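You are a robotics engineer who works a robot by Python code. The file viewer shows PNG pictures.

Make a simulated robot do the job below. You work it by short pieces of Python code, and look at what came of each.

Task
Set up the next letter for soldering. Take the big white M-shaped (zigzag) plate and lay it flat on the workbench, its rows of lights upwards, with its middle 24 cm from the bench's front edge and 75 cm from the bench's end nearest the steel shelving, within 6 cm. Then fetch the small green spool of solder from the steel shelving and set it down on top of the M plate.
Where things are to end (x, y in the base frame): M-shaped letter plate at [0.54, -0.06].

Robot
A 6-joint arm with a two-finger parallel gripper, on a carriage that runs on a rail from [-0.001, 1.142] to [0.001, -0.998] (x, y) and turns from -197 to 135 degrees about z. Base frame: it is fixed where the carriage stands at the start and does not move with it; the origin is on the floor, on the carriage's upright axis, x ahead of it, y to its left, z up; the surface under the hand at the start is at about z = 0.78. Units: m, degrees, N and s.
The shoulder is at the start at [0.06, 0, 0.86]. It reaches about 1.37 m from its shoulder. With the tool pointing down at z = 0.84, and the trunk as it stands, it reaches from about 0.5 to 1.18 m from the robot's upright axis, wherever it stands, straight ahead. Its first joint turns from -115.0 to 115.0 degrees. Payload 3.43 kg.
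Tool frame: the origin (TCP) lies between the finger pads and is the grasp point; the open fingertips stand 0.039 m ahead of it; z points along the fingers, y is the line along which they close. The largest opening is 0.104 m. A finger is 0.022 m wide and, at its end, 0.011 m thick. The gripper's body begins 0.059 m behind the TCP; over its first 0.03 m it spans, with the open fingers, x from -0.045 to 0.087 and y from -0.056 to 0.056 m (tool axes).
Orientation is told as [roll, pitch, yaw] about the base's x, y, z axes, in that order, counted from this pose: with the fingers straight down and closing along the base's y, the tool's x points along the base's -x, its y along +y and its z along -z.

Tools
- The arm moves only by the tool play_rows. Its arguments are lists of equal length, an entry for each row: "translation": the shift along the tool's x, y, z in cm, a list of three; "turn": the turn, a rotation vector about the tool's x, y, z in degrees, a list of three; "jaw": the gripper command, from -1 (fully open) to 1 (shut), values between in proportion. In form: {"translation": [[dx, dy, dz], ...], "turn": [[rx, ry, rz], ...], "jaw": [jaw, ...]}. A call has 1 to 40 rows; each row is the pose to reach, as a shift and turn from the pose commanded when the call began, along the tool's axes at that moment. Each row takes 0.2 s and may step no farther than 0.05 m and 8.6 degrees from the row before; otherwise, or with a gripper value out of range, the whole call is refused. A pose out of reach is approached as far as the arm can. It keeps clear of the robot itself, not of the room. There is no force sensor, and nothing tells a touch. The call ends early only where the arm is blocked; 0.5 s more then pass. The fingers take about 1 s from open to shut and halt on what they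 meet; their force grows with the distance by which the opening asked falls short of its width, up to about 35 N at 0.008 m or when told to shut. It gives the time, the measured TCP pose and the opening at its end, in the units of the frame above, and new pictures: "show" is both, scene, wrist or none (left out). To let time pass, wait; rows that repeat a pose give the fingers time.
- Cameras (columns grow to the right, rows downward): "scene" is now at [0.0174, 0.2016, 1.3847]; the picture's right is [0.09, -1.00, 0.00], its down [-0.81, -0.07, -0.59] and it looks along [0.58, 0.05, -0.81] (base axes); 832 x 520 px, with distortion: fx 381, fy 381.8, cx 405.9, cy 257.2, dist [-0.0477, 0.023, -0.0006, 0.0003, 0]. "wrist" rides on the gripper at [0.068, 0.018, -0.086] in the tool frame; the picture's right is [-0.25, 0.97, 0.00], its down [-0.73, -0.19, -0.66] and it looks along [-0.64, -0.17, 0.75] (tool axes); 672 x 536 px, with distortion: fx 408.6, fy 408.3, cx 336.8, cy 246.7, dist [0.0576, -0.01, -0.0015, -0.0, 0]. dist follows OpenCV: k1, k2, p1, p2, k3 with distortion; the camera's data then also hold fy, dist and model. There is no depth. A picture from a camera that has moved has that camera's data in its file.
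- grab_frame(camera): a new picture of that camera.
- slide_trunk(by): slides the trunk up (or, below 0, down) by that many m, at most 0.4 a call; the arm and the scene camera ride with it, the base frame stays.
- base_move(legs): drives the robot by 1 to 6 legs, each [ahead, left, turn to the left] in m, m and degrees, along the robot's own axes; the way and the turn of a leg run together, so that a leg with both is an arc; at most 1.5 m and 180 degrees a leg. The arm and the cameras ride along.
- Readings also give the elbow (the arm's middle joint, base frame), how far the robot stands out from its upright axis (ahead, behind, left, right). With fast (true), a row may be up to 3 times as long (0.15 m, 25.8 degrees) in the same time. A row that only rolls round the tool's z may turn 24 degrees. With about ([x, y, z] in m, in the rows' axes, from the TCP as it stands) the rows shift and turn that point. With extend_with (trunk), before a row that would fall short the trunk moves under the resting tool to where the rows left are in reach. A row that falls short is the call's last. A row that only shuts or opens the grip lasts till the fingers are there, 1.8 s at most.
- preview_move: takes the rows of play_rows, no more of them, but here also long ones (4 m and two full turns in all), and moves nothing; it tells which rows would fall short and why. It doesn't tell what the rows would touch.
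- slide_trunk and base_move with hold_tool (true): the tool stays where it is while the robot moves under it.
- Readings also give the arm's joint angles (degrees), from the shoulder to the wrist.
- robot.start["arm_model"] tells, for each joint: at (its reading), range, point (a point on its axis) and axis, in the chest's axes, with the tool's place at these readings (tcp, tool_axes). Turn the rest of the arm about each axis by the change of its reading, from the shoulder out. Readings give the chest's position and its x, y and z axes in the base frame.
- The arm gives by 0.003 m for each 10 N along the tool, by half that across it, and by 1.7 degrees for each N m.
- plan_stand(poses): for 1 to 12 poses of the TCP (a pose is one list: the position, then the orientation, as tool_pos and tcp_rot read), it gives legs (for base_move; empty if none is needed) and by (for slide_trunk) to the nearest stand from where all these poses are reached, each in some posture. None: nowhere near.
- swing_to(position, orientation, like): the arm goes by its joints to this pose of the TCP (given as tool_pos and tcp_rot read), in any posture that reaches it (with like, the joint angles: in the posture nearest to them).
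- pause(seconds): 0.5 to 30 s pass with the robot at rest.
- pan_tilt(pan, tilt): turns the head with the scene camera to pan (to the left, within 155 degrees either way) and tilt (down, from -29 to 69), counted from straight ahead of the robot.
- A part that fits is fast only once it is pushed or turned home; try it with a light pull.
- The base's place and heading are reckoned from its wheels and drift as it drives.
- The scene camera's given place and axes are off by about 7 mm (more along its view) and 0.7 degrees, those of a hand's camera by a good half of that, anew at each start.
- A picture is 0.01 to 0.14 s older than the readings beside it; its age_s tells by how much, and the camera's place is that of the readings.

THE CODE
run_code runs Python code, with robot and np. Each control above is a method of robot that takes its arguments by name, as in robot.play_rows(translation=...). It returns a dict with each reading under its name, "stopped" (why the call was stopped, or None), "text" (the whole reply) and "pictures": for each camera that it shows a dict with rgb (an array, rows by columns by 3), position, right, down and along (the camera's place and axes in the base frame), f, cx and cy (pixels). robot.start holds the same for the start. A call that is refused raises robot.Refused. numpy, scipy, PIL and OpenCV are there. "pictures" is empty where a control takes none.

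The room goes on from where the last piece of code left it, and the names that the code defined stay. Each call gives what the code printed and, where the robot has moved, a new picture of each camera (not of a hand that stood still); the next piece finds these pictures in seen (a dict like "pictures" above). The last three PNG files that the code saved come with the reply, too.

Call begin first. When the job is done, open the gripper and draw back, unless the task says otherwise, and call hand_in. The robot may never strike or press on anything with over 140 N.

Request:
begin()

```text
The code runs in /workdir/runs/start0.
clock: 0.0
tool_pos: [0.7082, -0.0526, 1.0662]
tcp_rot: [0.0, 0.0, -0.1]
opening: 0.1042
joint angles: [4.7, 17.1, 0.0, 107.9, 0.0, 55.0, -4.7]
elbow: [0.3062, -0.0181, 1.5069]
trunk travel left (down, up): [-0.475, 0.515]
robot x, y, heading: [0.0024, -0.0008, -0.2]
stands out: [0.768, 0.247, 1.372, 1.228]
chest position: [0.0003, -0.0001, 0.8606]
chest axes: [[1.0, 0.0, 0.0], [0.0, 1.0, 0.0], [0.0, 0.0, 1.0]]
head pan, tilt: [5.1, 54.2]
at 0 s; pictures: scene, wrist
```

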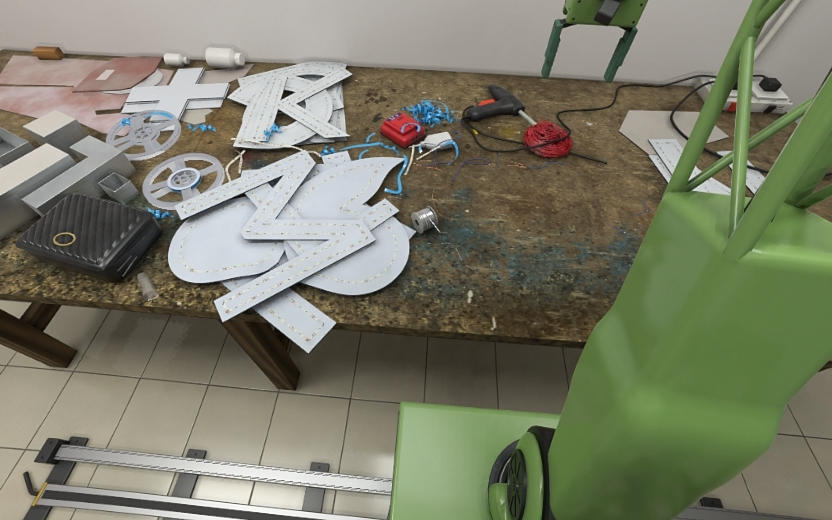

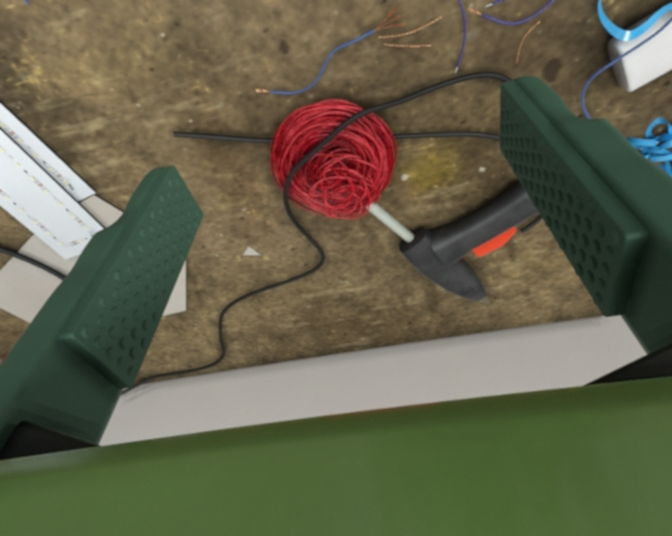

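```python
import json
from PIL import Image
for k,v in robot.start.items():
    if k!='pictures': print(k, v if k!='text' else '')
for c,p in robot.start['pictures'].items():
    print(c,{k:v for k,v in p.items() if k!='rgb'})
S0=robot.start['pictures']['scene']
Image.fromarray(S0['rgb']).crop((140,120,460,370)).resize((1280,1000),Image.LANCZOS).save('a.png')
print([m for m in dir(robot) if not m.startswith('_')])
```

```text
stopped None
text 
clock 0.0
tool_pos [0.7082, -0.0526, 1.0662]
tcp_rot [0.0, 0.0, -0.1]
opening 0.1042
joint angles [4.7, 17.1, 0.0, 107.9, 0.0, 55.0, -4.7]
elbow [0.3062, -0.0181, 1.5069]
trunk travel left (down, up) [-0.475, 0.515]
robot x, y, heading [0.0024, -0.0008, -0.2]
stands out [0.768, 0.247, 1.372, 1.228]
chest position [0.0003, -0.0001, 0.8606]
chest axes [[1.0, 0.0, 0.0], [0.0, 1.0, 0.0], [0.0, 0.0, 1.0]]
head pan, tilt [5.1, 54.2]
arm_model {'at': [4.66, 17.07, 0.0, 107.92, 0.0, 55.0, -4.66], 'range': [[-112.0, 112.0], [-18.0, 155.0], [0.0, 0.0], [2.0, 147.0], [-164.0, 164.0], [-115.0, 115.0], [-172.0, 172.0]], 'point': [[0.06, 0.0, -0.1], [0.06, 0.0, 0.0], [0.1206, -0.0049, 0.1979], [0.3061, -0.0201, 0.646], [0.4529, -0.032, 0.5996], [0.7083, -0.0528, 0.4202], [0.7083, -0.0528, 0.3502]], 'axis': [[0.0, 0.0, -1.0], [0.0812, 0.9967, 0.0], [0.0, 0.0, 0.0], [0.0812, 0.9967, 0.0], [0.8165, -0.0665, -0.5735], [0.0812, 0.9967, 0.0], [0.0, 0.0, -1.0]], 'slides': [False, False, False, False, False, False, False], 'tcp': [0.7083, -0.0528, 0.2057], 'tool_axes': [[-1.0, -0.0001, 0.0], [-0.0001, 1.0, 0.0], [0.0, 0.0, -1.0]]}
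scene {'position': array([0.0174, 0.2016, 1.3847]), 'right': array([ 0.0882, -0.9961,  0.    ]), 'down': array([-0.8078, -0.0715, -0.5851]), 'along': array([ 0.5828,  0.0516, -0.811 ]), 'f': 381.0, 'cx': 405.9, 'cy': 257.2, 'fy': 381.8, 'dist': array([-0.0477,  0.023 , -0.0006,  0.0003,  0.    ]), 'model': 'radial', 'age_s': 0.043}
wrist {'position': array([ 0.6387, -0.0358,  1.1528]), 'right': array([2.513e-01, 9.679e-01, 2.000e-04]), 'down': array([ 0.7282, -0.1892,  0.6586]), 'along': array([ 0.6376, -0.1654, -0.7524]), 'f': 408.6, 'cx': 336.8, 'cy': 246.7, 'fy': 408.3, 'dist': array([ 0.0576, -0.01  , -0.0015, -0.    ,  0.    ]), 'model': 'radial', 'age_s': 0.052}
['Refused', 'start']
at 0 s; pictures: a.png
```

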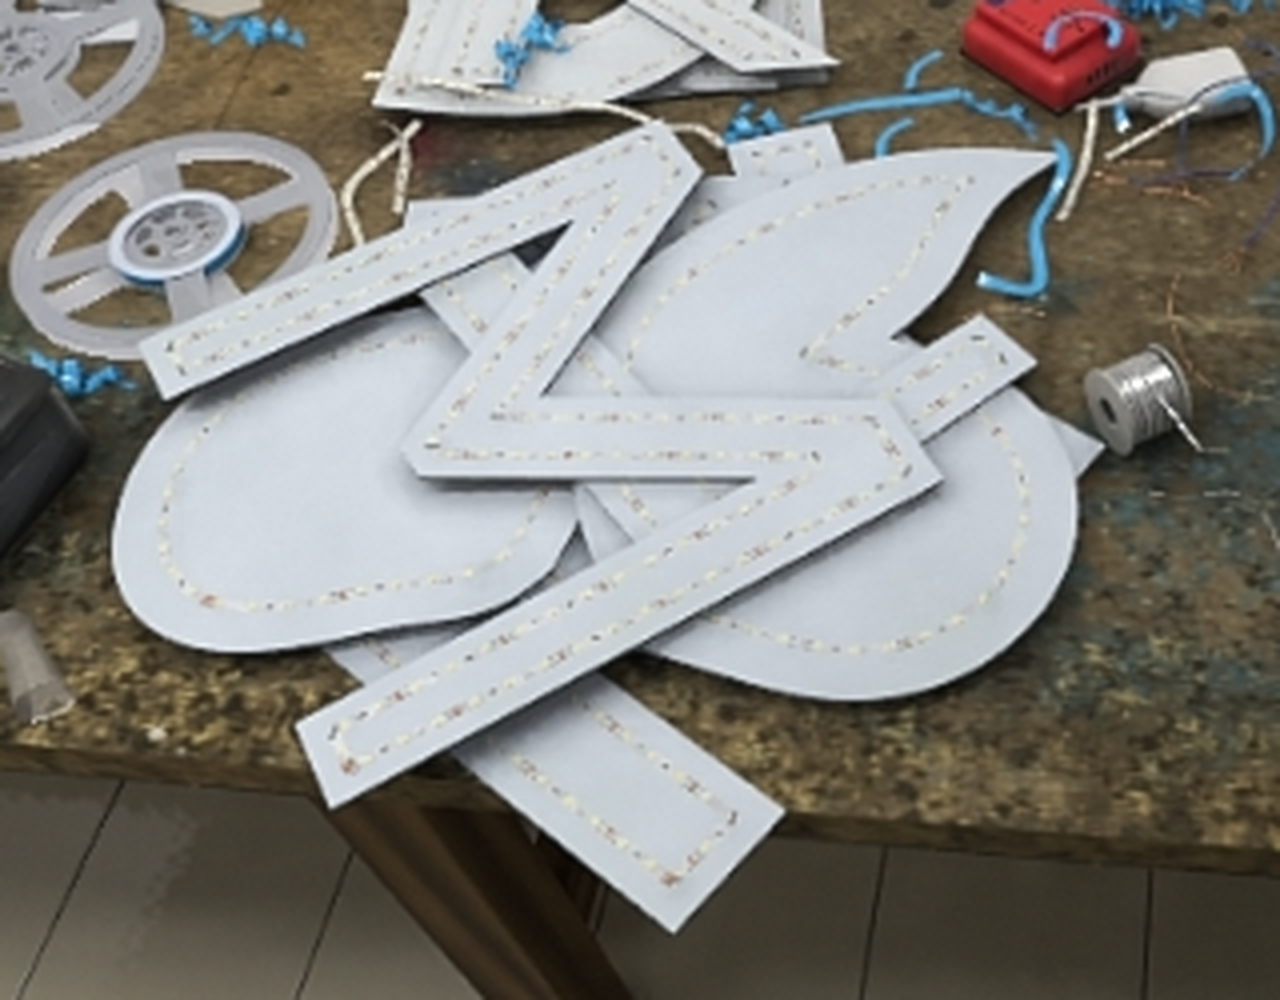

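```python
import cv2
from scipy.spatial.transform import Rotation as Rot
def Kd(p):
    return np.array([[p['f'],0,p['cx']],[0,p['fy'],p['cy']],[0,0,1.]]),np.array(p['dist'],float)
def Rc(p): return np.array([p['right'],p['down'],p['along']]).T
def ray(p,uv):
    K,d=Kd(p)
    n=cv2.undistortPointsIter(np.array(uv,float).reshape(-1,1,2),K,d,None,None,(3,100,1e-9)).reshape(-1,2)
    r=np.c_[n,np.ones(len(n))]@Rc(p).T
    return r/np.linalg.norm(r,axis=1,keepdims=True)
def onz(p,uv,z):
    r=ray(p,uv); o=np.array(p['position'])
    return o+r*((z-o[2])/r[:,2])[:,None]
def proj(p,P):
    K,d=Kd(p)
    Q=(np.array(P,float).reshape(-1,3)-p['position'])@Rc(p)
    return cv2.projectPoints(Q,np.zeros(3),np.zeros(3),K,d)[0].reshape(-1,2)
def tri(obs):
    A=np.zeros((3,3));b=np.zeros(3)
    for p,uv in obs:
        r=ray(p,[uv])[0];M=np.eye(3)-np.outer(r,r);A+=M;b+=M@p['position']
    X=np.linalg.solve(A,b)
    return X,[np.round(proj(p,X)[0]-uv,1) for p,uv in obs]
def save(p,name,box=None,s=1):
    im=Image.fromarray(p['rgb'])
    if box: im=im.crop(box)
    if s!=1: im=im.resize((int(im.width*s),int(im.height*s)),Image.LANCZOS)
    im.save(name)
np.set_printoptions(precision=4,suppress=True,linewidth=150)
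V={}
for n,(pa,ti) in {'R':(-70,30),'L':(65,35),'RR':(-125,25)}.items():
    r=robot.pan_tilt(pan=pa,tilt=ti); V[n]=r['pictures']['scene']; save(V[n],n+'.png')
    print(r['text'])
```

```text
clock: 1.9
tool_pos: [0.7082, -0.0526, 1.0662]
tcp_rot: [0.0, 0.0, -0.1]
opening: 0.1042
joint angles: [4.7, 17.1, 0.0, 107.9, 0.0, 55.0, -4.7]
elbow: [0.3062, -0.0181, 1.5069]
trunk travel left (down, up): [-0.475, 0.515]
robot x, y, heading: [0.0024, -0.0008, -0.2]
stands out: [0.768, 0.304, 1.372, 1.228]
chest position: [0.0003, -0.0001, 0.8606]
chest axes: [[1.0, 0.0, 0.0], [0.0, 1.0, 0.0], [0.0, 0.0, 1.0]]
head pan, tilt: [-70.0, 30.0]
clock: 4.4
tool_pos: [0.7082, -0.0526, 1.0662]
tcp_rot: [0.0, 0.0, -0.1]
opening: 0.1042
joint angles: [4.7, 17.1, 0.0, 107.9, 0.0, 55.0, -4.7]
elbow: [0.3062, -0.0181, 1.5069]
trunk travel left (down, up): [-0.475, 0.515]
robot x, y, heading: [0.0024, -0.0008, -0.2]
stands out: [0.768, 0.247, 1.372, 1.228]
chest position: [0.0003, -0.0001, 0.8606]
chest axes: [[1.0, 0.0, 0.0], [0.0, 1.0, 0.0], [0.0, 0.0, 1.0]]
head pan, tilt: [64.9, 35.0]
clock: 7.7
tool_pos: [0.7081, -0.0526, 1.0662]
tcp_rot: [0.0, 0.0, -0.1]
opening: 0.1042
joint angles: [4.7, 17.1, 0.0, 107.9, 0.0, 55.0, -4.7]
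elbow: [0.3062, -0.0181, 1.5069]
trunk travel left (down, up): [-0.475, 0.515]
robot x, y, heading: [0.0024, -0.0008, -0.2]
stands out: [0.768, 0.247, 1.372, 1.228]
chest position: [0.0003, -0.0001, 0.8606]
chest axes: [[1.0, 0.0, 0.0], [0.0, 1.0, 0.0], [0.0, 0.0, 1.0]]
head pan, tilt: [-124.9, 25.1]
at 8 s; pictures: scene, wrist, R.png, L.png, RR.png
```

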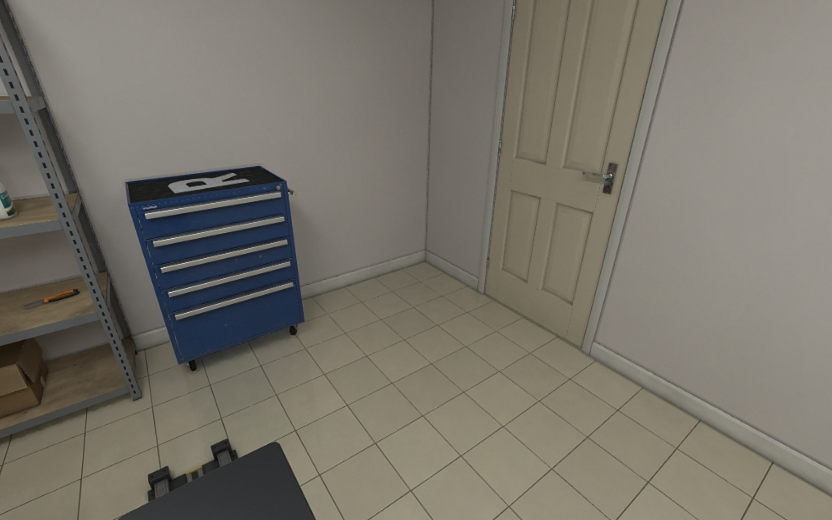

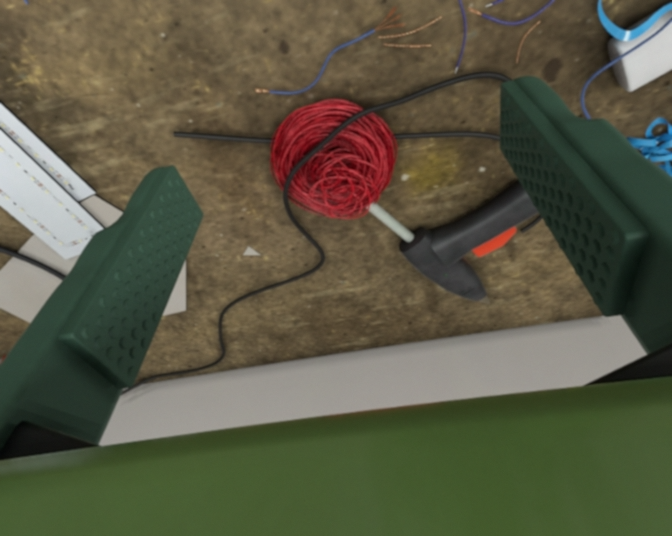

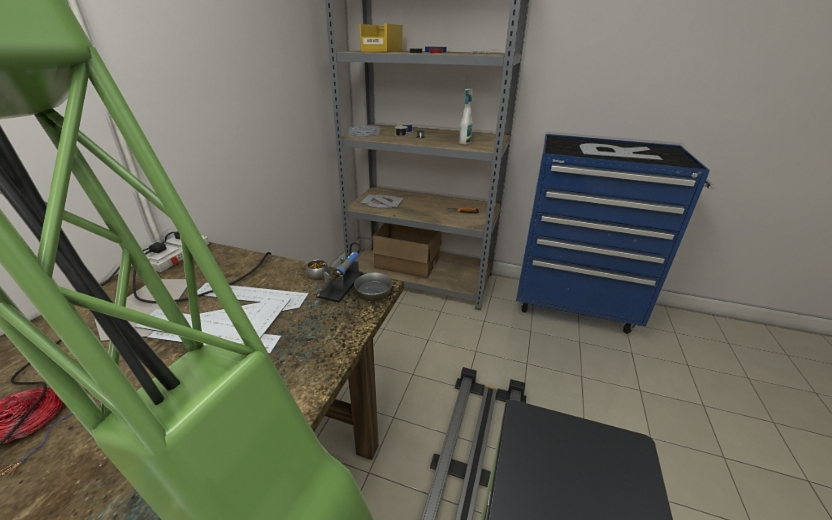

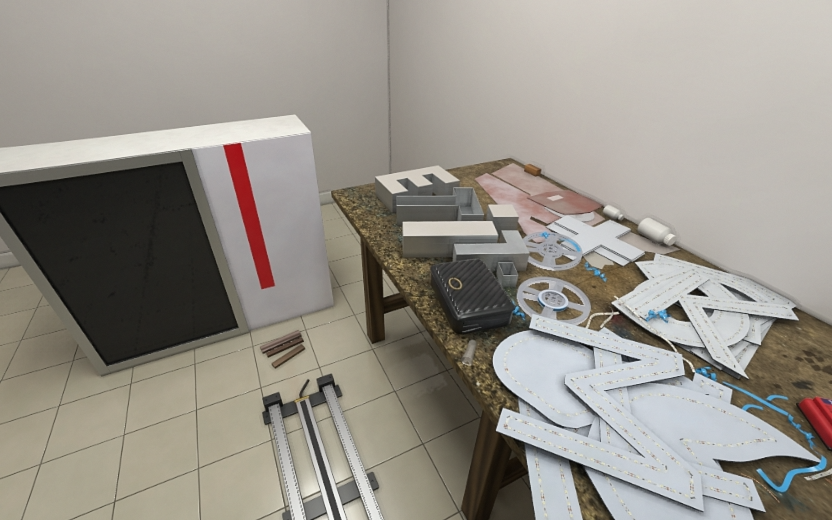

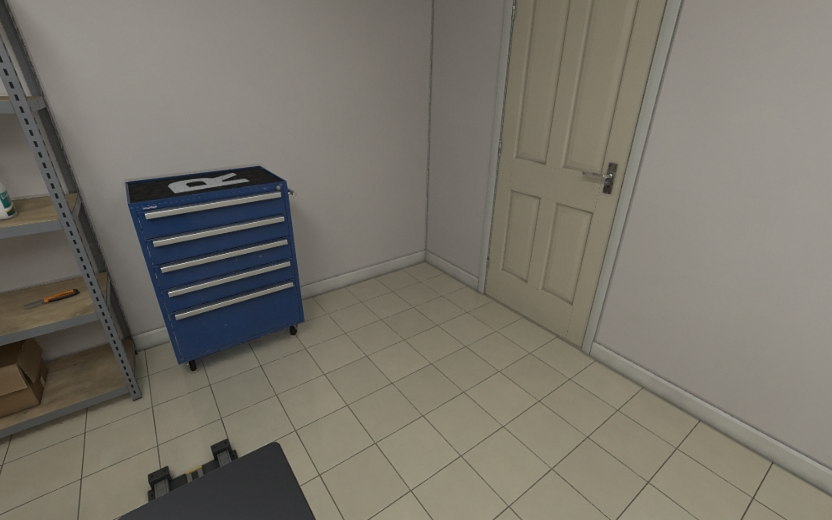

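```python
save(V['R'],'a.png',(330,10,530,170),6)
print('bench front',onz(S0,[(0,297),(200,316),(400,333),(580,345)],0.78))
print('bench end',onz(V['R'],[(404,283),(320,415),(210,244)],0.78))
Mpix=np.array([(140,345),(655,120),(700,170),(540,397),(893,398),(941,478),(332,808),(296,726),(755,478),(418,476),(400,448),(572,218),(165,400)])/4+[140,120]
for z in (0.78,0.81): print(onz(S0,Mpix,z))
print(proj(S0,[[0.54,-0.06,0.78]]))
print('shelf feet',onz(V['R'],[(478,308)],0))
for n in V: print(n,V[n]['position'])
```

```text
bench front [[ 0.2938  0.9852  0.78  ]
 [ 0.2909  0.5944  0.78  ]
 [ 0.2917  0.2361  0.78  ]
 [ 0.2955 -0.0699  0.78  ]]
bench end [[ 0.3073 -0.7956  0.78  ]
 [ 0.3012 -0.2996  0.78  ]
 [ 1.0572 -0.7896  0.78  ]]
[[0.5444 0.759  0.78  ]
 [0.7547 0.5207 0.78  ]
 [0.7111 0.4819 0.78  ]
 [0.5261 0.5255 0.78  ]
 [0.5415 0.3383 0.78  ]
 [0.4904 0.3058 0.78  ]
 [0.2835 0.5486 0.78  ]
 [0.3218 0.5803 0.78  ]
 [0.4821 0.3999 0.78  ]
 [0.4683 0.5728 0.78  ]
 [0.4855 0.5885 0.78  ]
 [0.6635 0.5473 0.78  ]
 [0.5069 0.7273 0.78  ]]
[[0.5183 0.7314 0.81  ]
 [0.7181 0.5048 0.81  ]
 [0.6766 0.468  0.81  ]
 [0.5008 0.5094 0.81  ]
 [0.5155 0.3315 0.81  ]
 [0.4669 0.3006 0.81  ]
 [0.2703 0.5314 0.81  ]
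 [0.3067 0.5615 0.81  ]
 [0.4591 0.3901 0.81  ]
 [0.446  0.5543 0.81  ]
 [0.4623 0.5693 0.81  ]
 [0.6314 0.5301 0.81  ]
 [0.4826 0.7012 0.81  ]]
[[554.437  233.0722]]
shelf feet [[ 0.1951 -1.7853  0.    ]]
R [-0.0266  0.1031  1.4223]
L [-0.0199  0.2806  1.4139]
RR [-0.1169  0.1131  1.4306]
at 8 s; pictures: a.png
```

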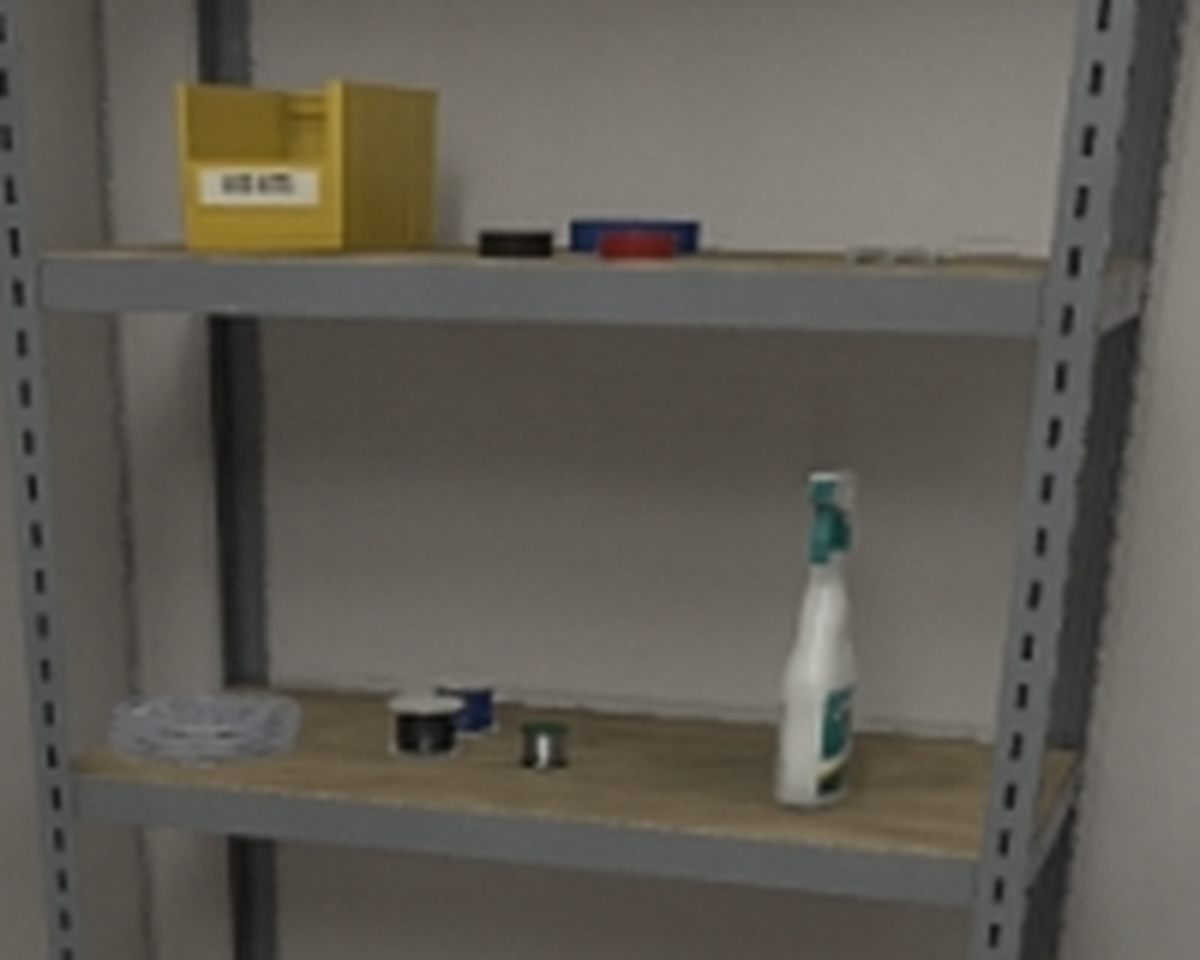

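```python
R0=np.diag([-1.,1,-1])
def Rm(rpy): return Rot.from_euler('xyz',rpy,degrees=True).as_matrix()@R0
def rpy(R): return Rot.from_matrix(R@R0.T).as_euler('xyz',degrees=True)
last=r; JAW=-1.0
def pose(r=None):
    r=r or last
    return np.array(r['tool_pos'],float),Rm(r['tcp_rot'])
def rows_to(p1,R1,step=0.03,astep=5.,frm=None,ease=False):
    p0,Ra=frm or pose()
    d=Ra.T@(np.array(p1)-p0); rv=Rot.from_matrix(Ra.T@R1).as_rotvec(degrees=True)
    n=max(1,int(np.ceil(max(np.linalg.norm(d)/step,np.linalg.norm(rv)/astep)*(1.57 if ease else 1))))
    s=np.arange(1,n+1)/n
    if ease: s=(1-np.cos(np.pi*s))/2
    return [(d*100*k).tolist() for k in s],[(rv*k).tolist() for k in s]
def brief(r):
    print('t',r['clock'],'pos',r['tool_pos'],'rot',r['tcp_rot'],'open',r['opening'],'q',r['joint angles'],'elb',r['elbow'],'stop',r['stopped'])
def go(p1,o=None,step=0.03,astep=5.,show=None,jaw=None,ease=False,quiet=False):
    global last,JAW
    if jaw is not None: JAW=jaw
    R1=pose()[1] if o is None else (Rm(o) if np.ndim(o)==1 else o)
    while True:
        T,U=rows_to(p1,R1,step,astep,ease=ease)
        more=len(T)>40
        T,U=T[:40],U[:40]
        kw={'show':show} if show and not more else {}
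        last=robot.play_rows(translation=T,turn=U,jaw=[JAW]*len(T),**kw)
        if last['stopped'] or not more: break
    if not quiet or last['stopped']: brief(last)
    if last['stopped']: print(last['text'])
    return last
def prev(p1,o):
    R1=Rm(o) if np.ndim(o)==1 else o
    T,U=rows_to(p1,R1,0.045,8)
    print(robot.preview_move(translation=T,turn=U,jaw=[JAW]*len(T))['text'])
W={}
def grab(name,cam='wrist'):
    g=robot.grab_frame(camera=cam); p=dict(g['pictures'][cam]); p['tool']=pose(); W[name]=p; return p
last=robot.pan_tilt(pan=25,tilt=50)
prev([0.52,0.45,1.05],[0,20,20])
print(robot.plan_stand(poses=[[0.5,0.5,0.83,0,0,0],[0.54,-0.06,0.82,0,0,0]])['text'])
```

```text
would fall short: row 5, 6, 7, 8, 9, 10, 11, 12 (row 5: the arm would meet the robot's body; short by 0.041 m and 2.0 degrees; no clear posture reaches the last pose from here; with extend_with the robot looks for a place from which the rows are in reach)
legs: [[0.0001, -0.0743, 0.0], [0.0, 0.0, -15.0]]
by: 0.1
at 10 s; pictures: scene, wrist
```

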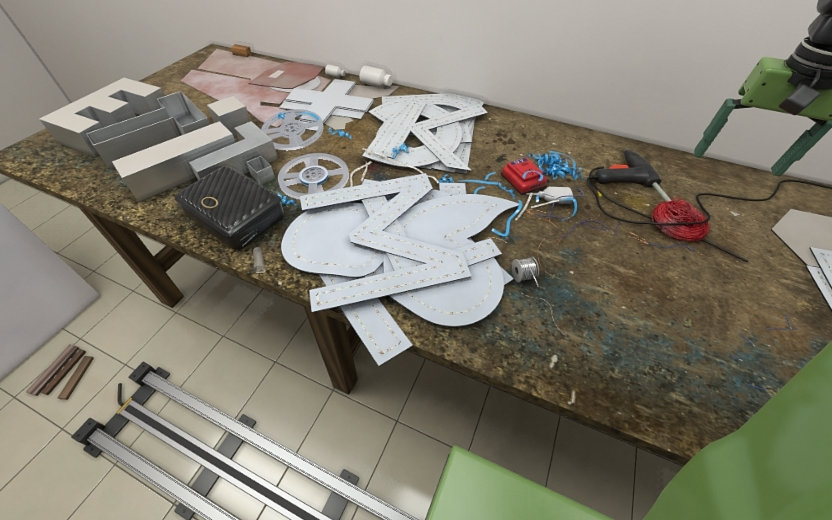

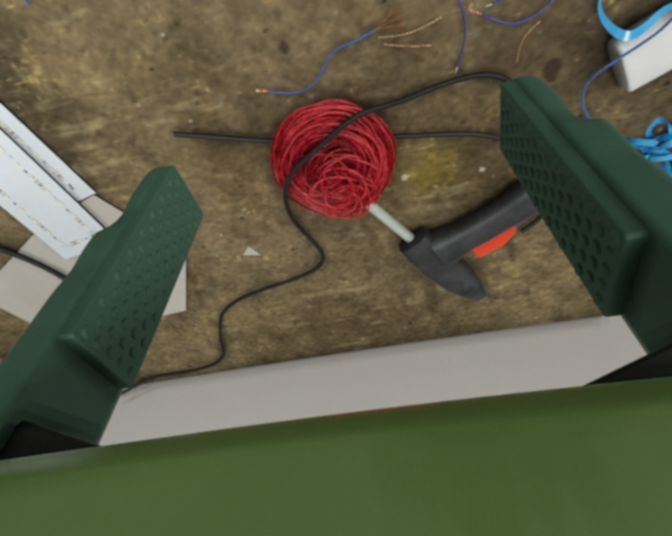

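```python
S1=last['pictures']['scene']
for z in (0.6,0.7,0.76): print(z,onz(S0,[(401,403),(558,414)],z))
print(tri([(S0,(401,403)),(S1,(455,446))]))
print('overhang',onz(S0,[(309,353),(223,322)],0.79))
print(robot.plan_stand(poses=[[0.5,0.5,0.83,0,0,0],[0.5,0.5,1.0,0,0,0],[0.45,0.55,0.83,0,0,-60]])['text'])
last=robot.pan_tilt(pan=0,tilt=69)
```

```text
0.6 [[ 0.2226  0.2297  0.6   ]
 [ 0.2272 -0.0821  0.6   ]]
0.7 [[ 0.1964  0.2261  0.7   ]
 [ 0.2004 -0.0459  0.7   ]]
0.76 [[ 0.1808  0.2239  0.76  ]
 [ 0.1844 -0.0242  0.76  ]]
(array([0.1814, 0.224 , 0.7596]), [array([-0. , -0.3]), array([-0.1,  0.3])])
overhang [[0.2383 0.3806 0.79  ]
 [0.2791 0.5429 0.79  ]]
legs: [[0.0, 0.0, -30.0]]
by: 0.0
at 12 s; pictures: scene, wrist
```

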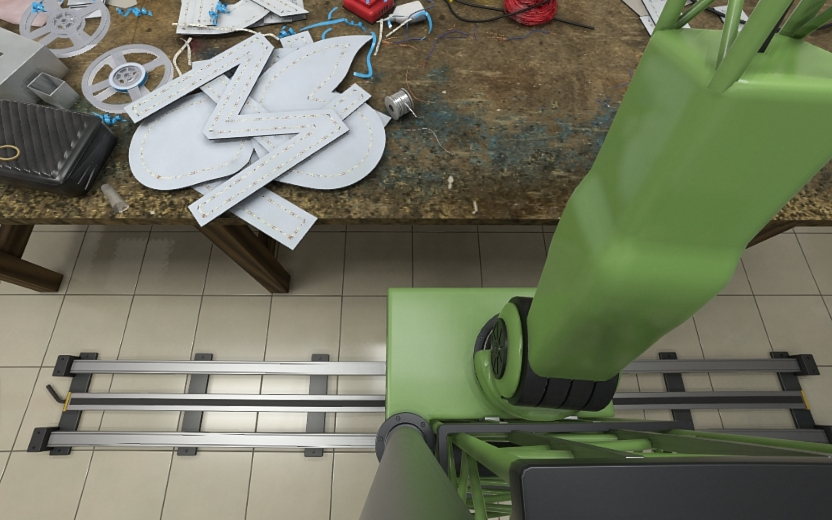

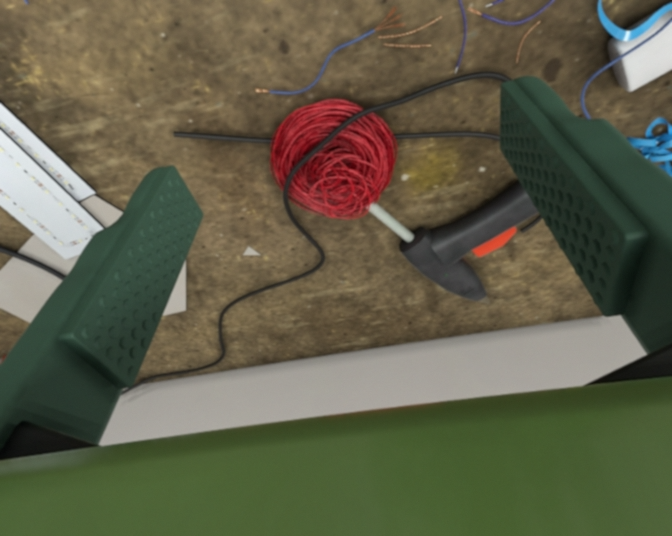

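```python
for p,o in [([0.52,0.45,1.05],[0,0,0]),([0.52,0.45,1.05],[0,0,40]),([0.7,0.45,1.05],[0,0,0]),([0.7,-0.05,1.066],[0,35,0]),([0.5,-0.05,1.066],[0,0,0]),([0.45,-0.05,0.83],[0,0,0]),([0.5,-0.4,1.05],[0,20,0])]:
    print(p,o); prev(p,o)
print(robot.start['text'])
```

```text
[0.52, 0.45, 1.05] [0, 0, 0]
would fall short: row 5, 6, 7, 8, 9, 10, 11, 12 (row 5: the arm would meet the robot's body; short by 0.041 m and 0.0 degrees; no clear posture reaches the last pose from here; with extend_with the robot looks for a place from which the rows are in reach)
[0.52, 0.45, 1.05] [0, 0, 40]
would fall short: row 5, 6, 7, 8, 9, 10, 11, 12 (row 5: the arm would meet the robot's body; short by 0.041 m and 3.0 degrees; no clear posture reaches the last pose from here; with extend_with the robot looks for a place from which the rows are in reach)
[0.7, 0.45, 1.05] [0, 0, 0]
would fall short: row 5, 6, 7, 8, 9, 10, 11, 12 (row 5: the arm would meet the robot's body; short by 0.026 m and 0.0 degrees; no clear posture reaches the last pose from here; with extend_with the robot looks for a place from which the rows are in reach)
[0.7, -0.05, 1.066] [0, 35, 0]
every row is in reach
[0.5, -0.05, 1.066] [0, 0, 0]
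every row is in reach
[0.45, -0.05, 0.83] [0, 0, 0]
would fall short: row 8 (row 8: joint 3 at its end (1 is at the shoulder); short by 0.041 m and 0.0 degrees; the last pose is in reach with the trunk moved by -0.1 m; with extend_with the robot looks for a place from which the rows are in reach)
[0.5, -0.4, 1.05] [0, 20, 0]
would fall short: row 3, 4, 5, 6, 7, 8, 9, 10 (row 3: the arm would meet the robot's body; short by 0.035 m and 2.0 degrees; no clear posture reaches the last pose from here; with extend_with the robot looks for a place from which the rows are in reach)
clock: 0.0
tool_pos: [0.7082, -0.0526, 1.0662]
tcp_rot: [0.0, 0.0, -0.1]
opening: 0.1042
joint angles: [4.7, 17.1, 0.0, 107.9, 0.0, 55.0, -4.7]
elbow: [0.3062, -0.0181, 1.5069]
trunk travel left (down, up): [-0.475, 0.515]
robot x, y, heading: [0.0024, -0.0008, -0.2]
stands out: [0.768, 0.247, 1.372, 1.228]
chest position: [0.0003, -0.0001, 0.8606]
chest axes: [[1.0, 0.0, 0.0], [0.0, 1.0, 0.0], [0.0, 0.0, 1.0]]
head pan, tilt: [5.1, 54.2]
at 12 s; pictures: scene, wrist
```

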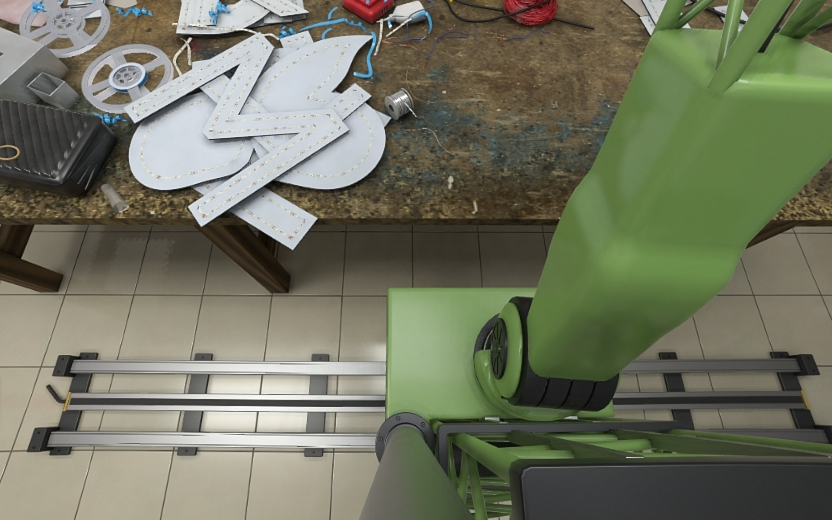

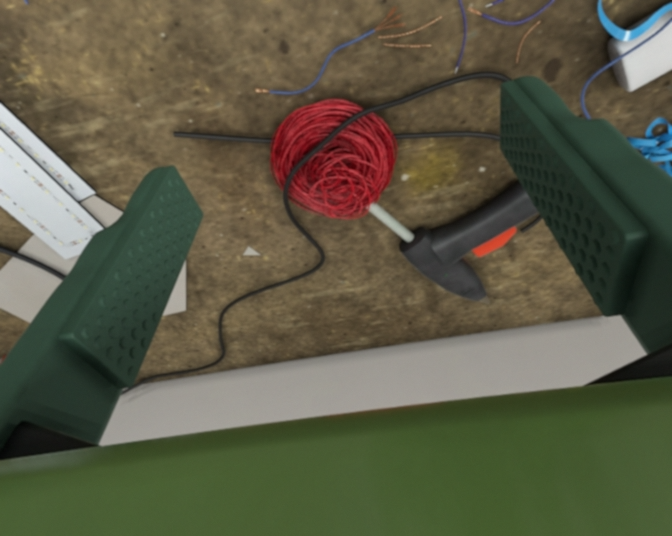

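```python
S2=last['pictures']['scene']
last=robot.pan_tilt(pan=0,tilt=58); S3=last['pictures']['scene']
last=robot.base_move(legs=[[0,0.25,0]]); S4=last['pictures']['scene']; print(last['text'])
last=robot.base_move(legs=[[0,0.25,0]]); S5=last['pictures']['scene']; print(last['text'])
save(S4,'a.png')
```

```text
clock: 14.8
tool_pos: [0.7084, 0.1979, 1.0664]
tcp_rot: [0.0, 0.0, 0.0]
opening: 0.1042
joint angles: [4.7, 17.1, 0.0, 107.9, 0.0, 55.0, -4.6]
elbow: [0.3076, 0.2308, 1.504]
trunk travel left (down, up): [-0.475, 0.515]
robot x, y, heading: [-0.0016, 0.2472, -0.2]
stands out: [0.768, 0.247, 1.123, 1.477]
chest position: [0.0002, 0.2491, 0.8607]
chest axes: [[1.0, 0.0015, 0.0], [-0.0015, 1.0, 0.0], [0.0, 0.0, 1.0]]
head pan, tilt: [0.0, 58.1]
clock: 16.8
tool_pos: [0.7086, 0.442, 1.0654]
tcp_rot: [0.0, 0.0, 0.0]
opening: 0.1042
joint angles: [4.7, 17.1, 0.0, 107.9, 0.0, 55.0, -4.6]
elbow: [0.3072, 0.4761, 1.5072]
trunk travel left (down, up): [-0.475, 0.515]
robot x, y, heading: [0.0024, 0.4948, 0.1]
stands out: [0.768, 0.247, 0.879, 1.722]
chest position: [0.0002, 0.4942, 0.8605]
chest axes: [[1.0, 0.0016, 0.0], [-0.0016, 1.0, 0.0], [0.0, 0.0, 1.0]]
head pan, tilt: [0.0, 58.1]
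at 17 s; pictures: scene, wrist, a.png
```

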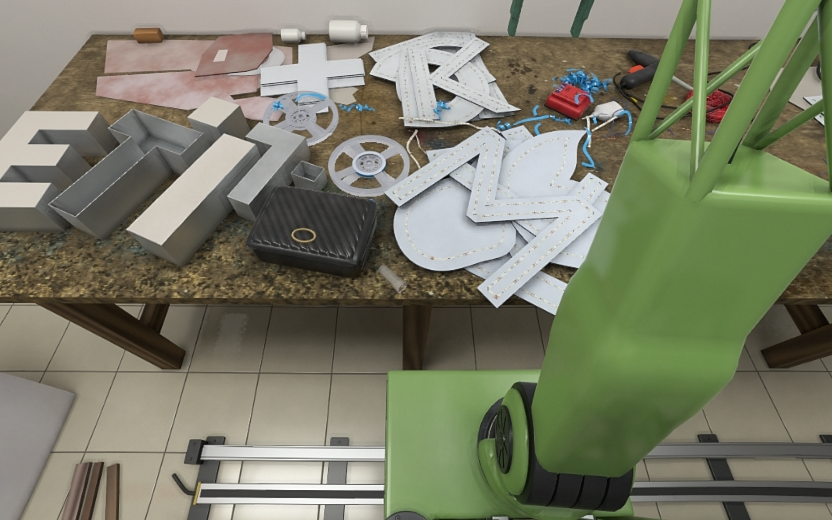

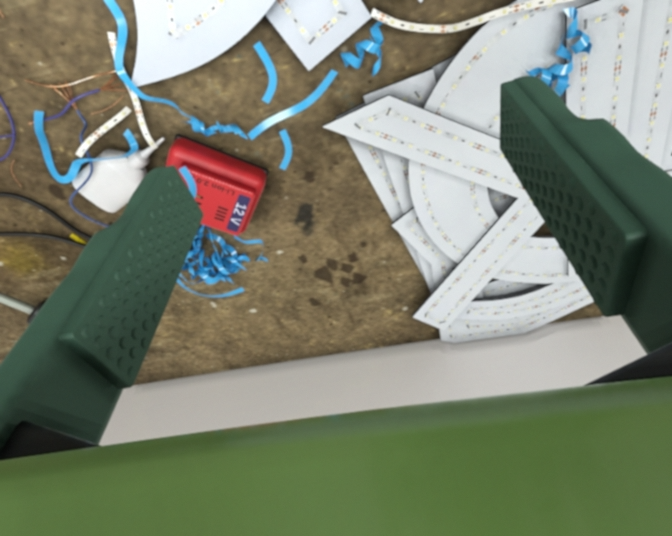

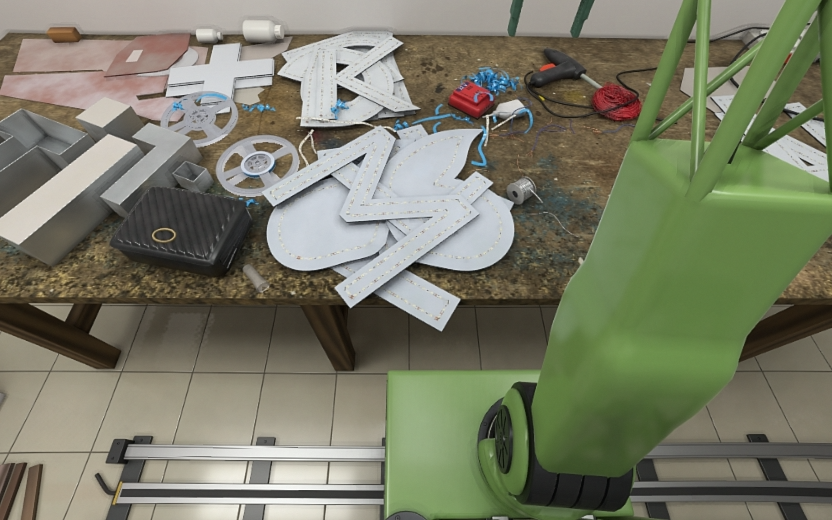

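```python
for p,o in [([0.52,0.5,1.08],[0,25,0]),([0.45,0.5,1.1],[0,25,0]),([0.45,0.5,1.0],[0,25,0]),([0.45,0.5,1.1],[0,35,0])]:
    print(p,o); prev(p,o)
save(S4,'a.png',(240,110,540,340),4)
save(S5,'b.png',(360,110,660,340),4)
```

```text
[0.52, 0.5, 1.08] [0, 25, 0]
every row is in reach
[0.45, 0.5, 1.1] [0, 25, 0]
every row is in reach
[0.45, 0.5, 1.0] [0, 25, 0]
every row is in reach
[0.45, 0.5, 1.1] [0, 35, 0]
every row is in reach
at 17 s; pictures: scene, wrist, a.png, b.png
```

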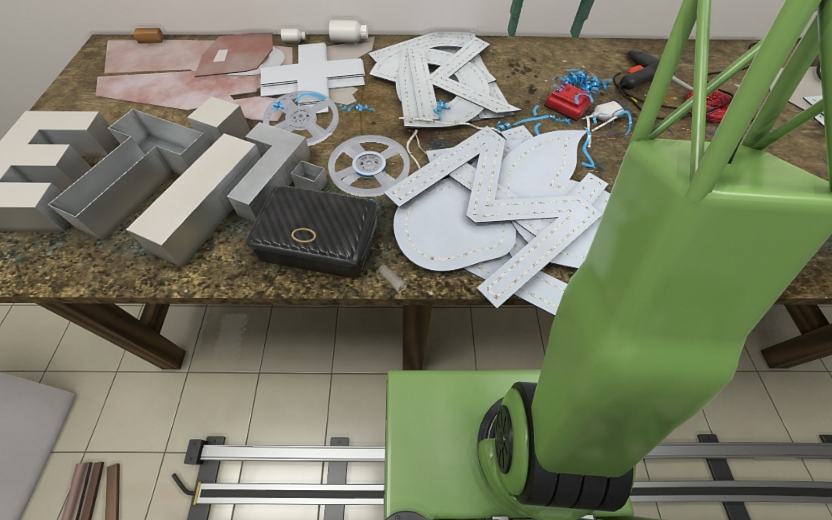

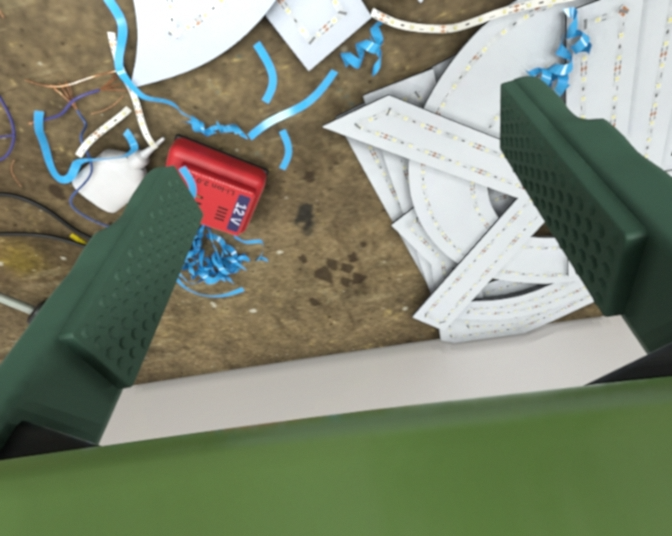

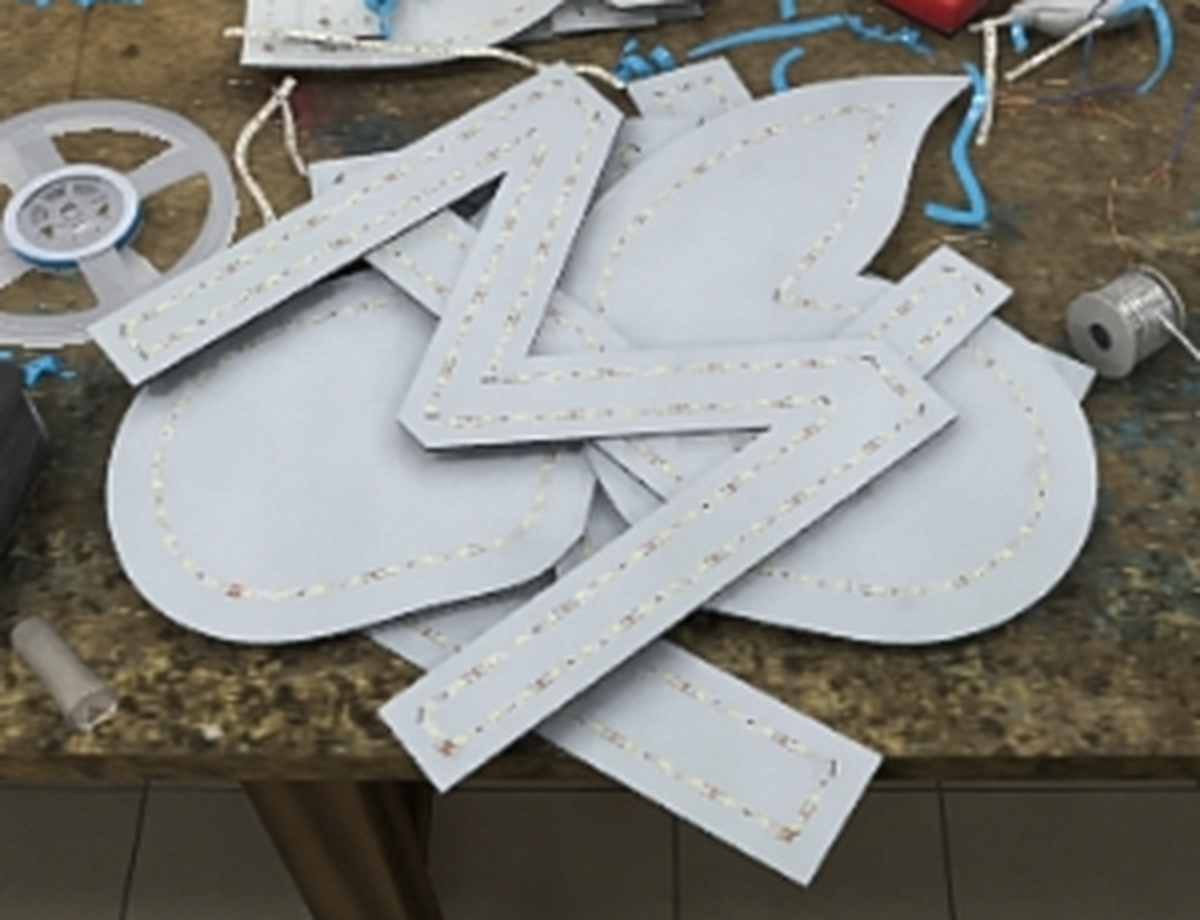

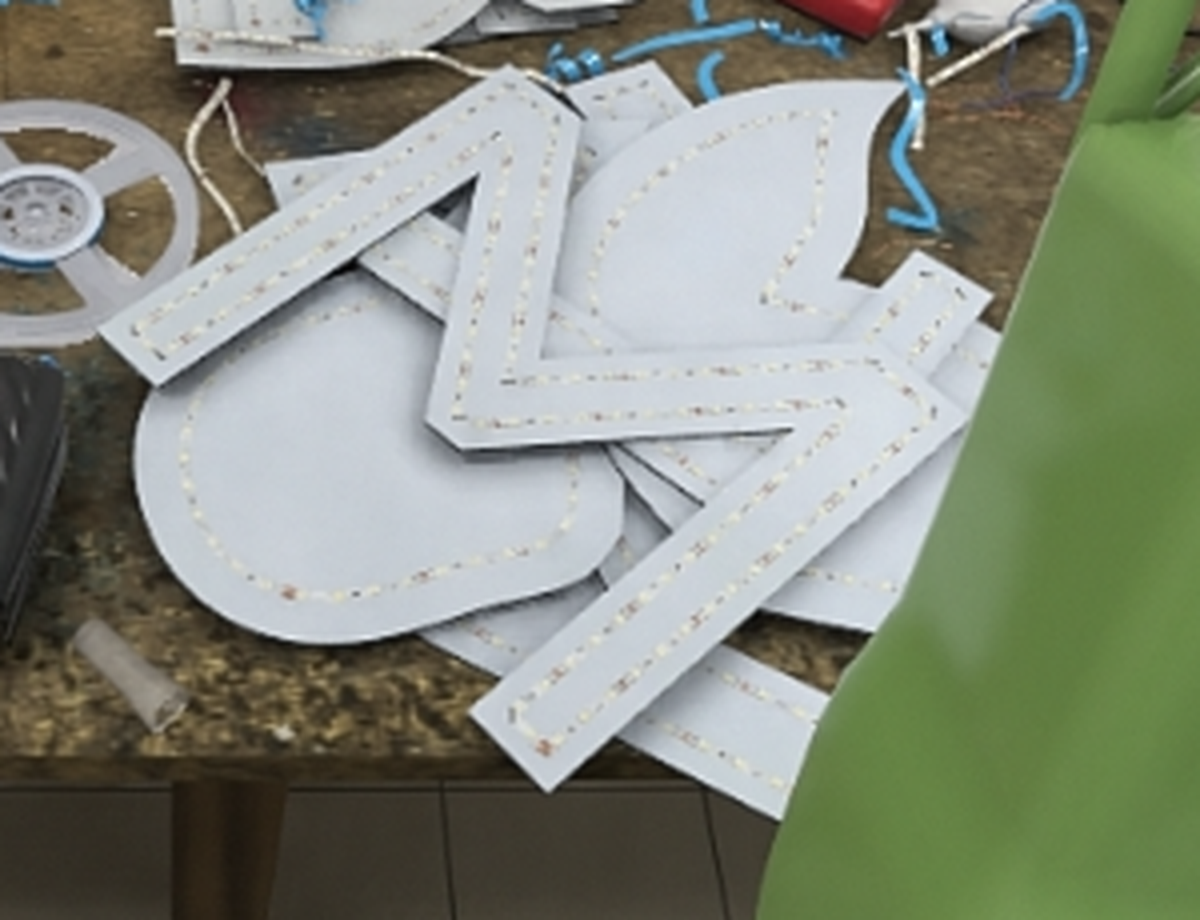

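```python
go([0.48,0.5,1.1],[0,35,0]); save(grab('a'),'a.png',s=1.5)
go([0.55,0.56,0.98],[0,40,0]); save(grab('b'),'b.png',s=1.5)
go([0.45,0.47,0.95],[0,20,0]); save(grab('c'),'c.png',s=1.5)
```

```text
t 18.8 pos [0.4783, 0.5013, 1.1005] rot [0.3, 34.9, 0.1] open 0.1042 q [-0.6, 9.3, 0.0, 120.2, 0.5, 85.5, 0.4] elb [0.2161, 0.4961, 1.5336] stop None
t 21.1 pos [0.5487, 0.5577, 0.9807] rot [-0.4, 40.2, 0.0] open 0.1042 q [-5.7, 22.9, 0.0, 119.1, 3.4, 78.2, 3.8] elb [0.3696, 0.5249, 1.4781] stop None
t 22.6 pos [0.4513, 0.4705, 0.9499] rot [0.2, 20.2, 0.1] open 0.1042 q [3.2, 12.4, 0.0, 137.2, -1.1, 50.6, -2.3] elb [0.2538, 0.4837, 1.5269] stop None
at 23 s; pictures: scene, wrist, a.png, b.png, c.png
```

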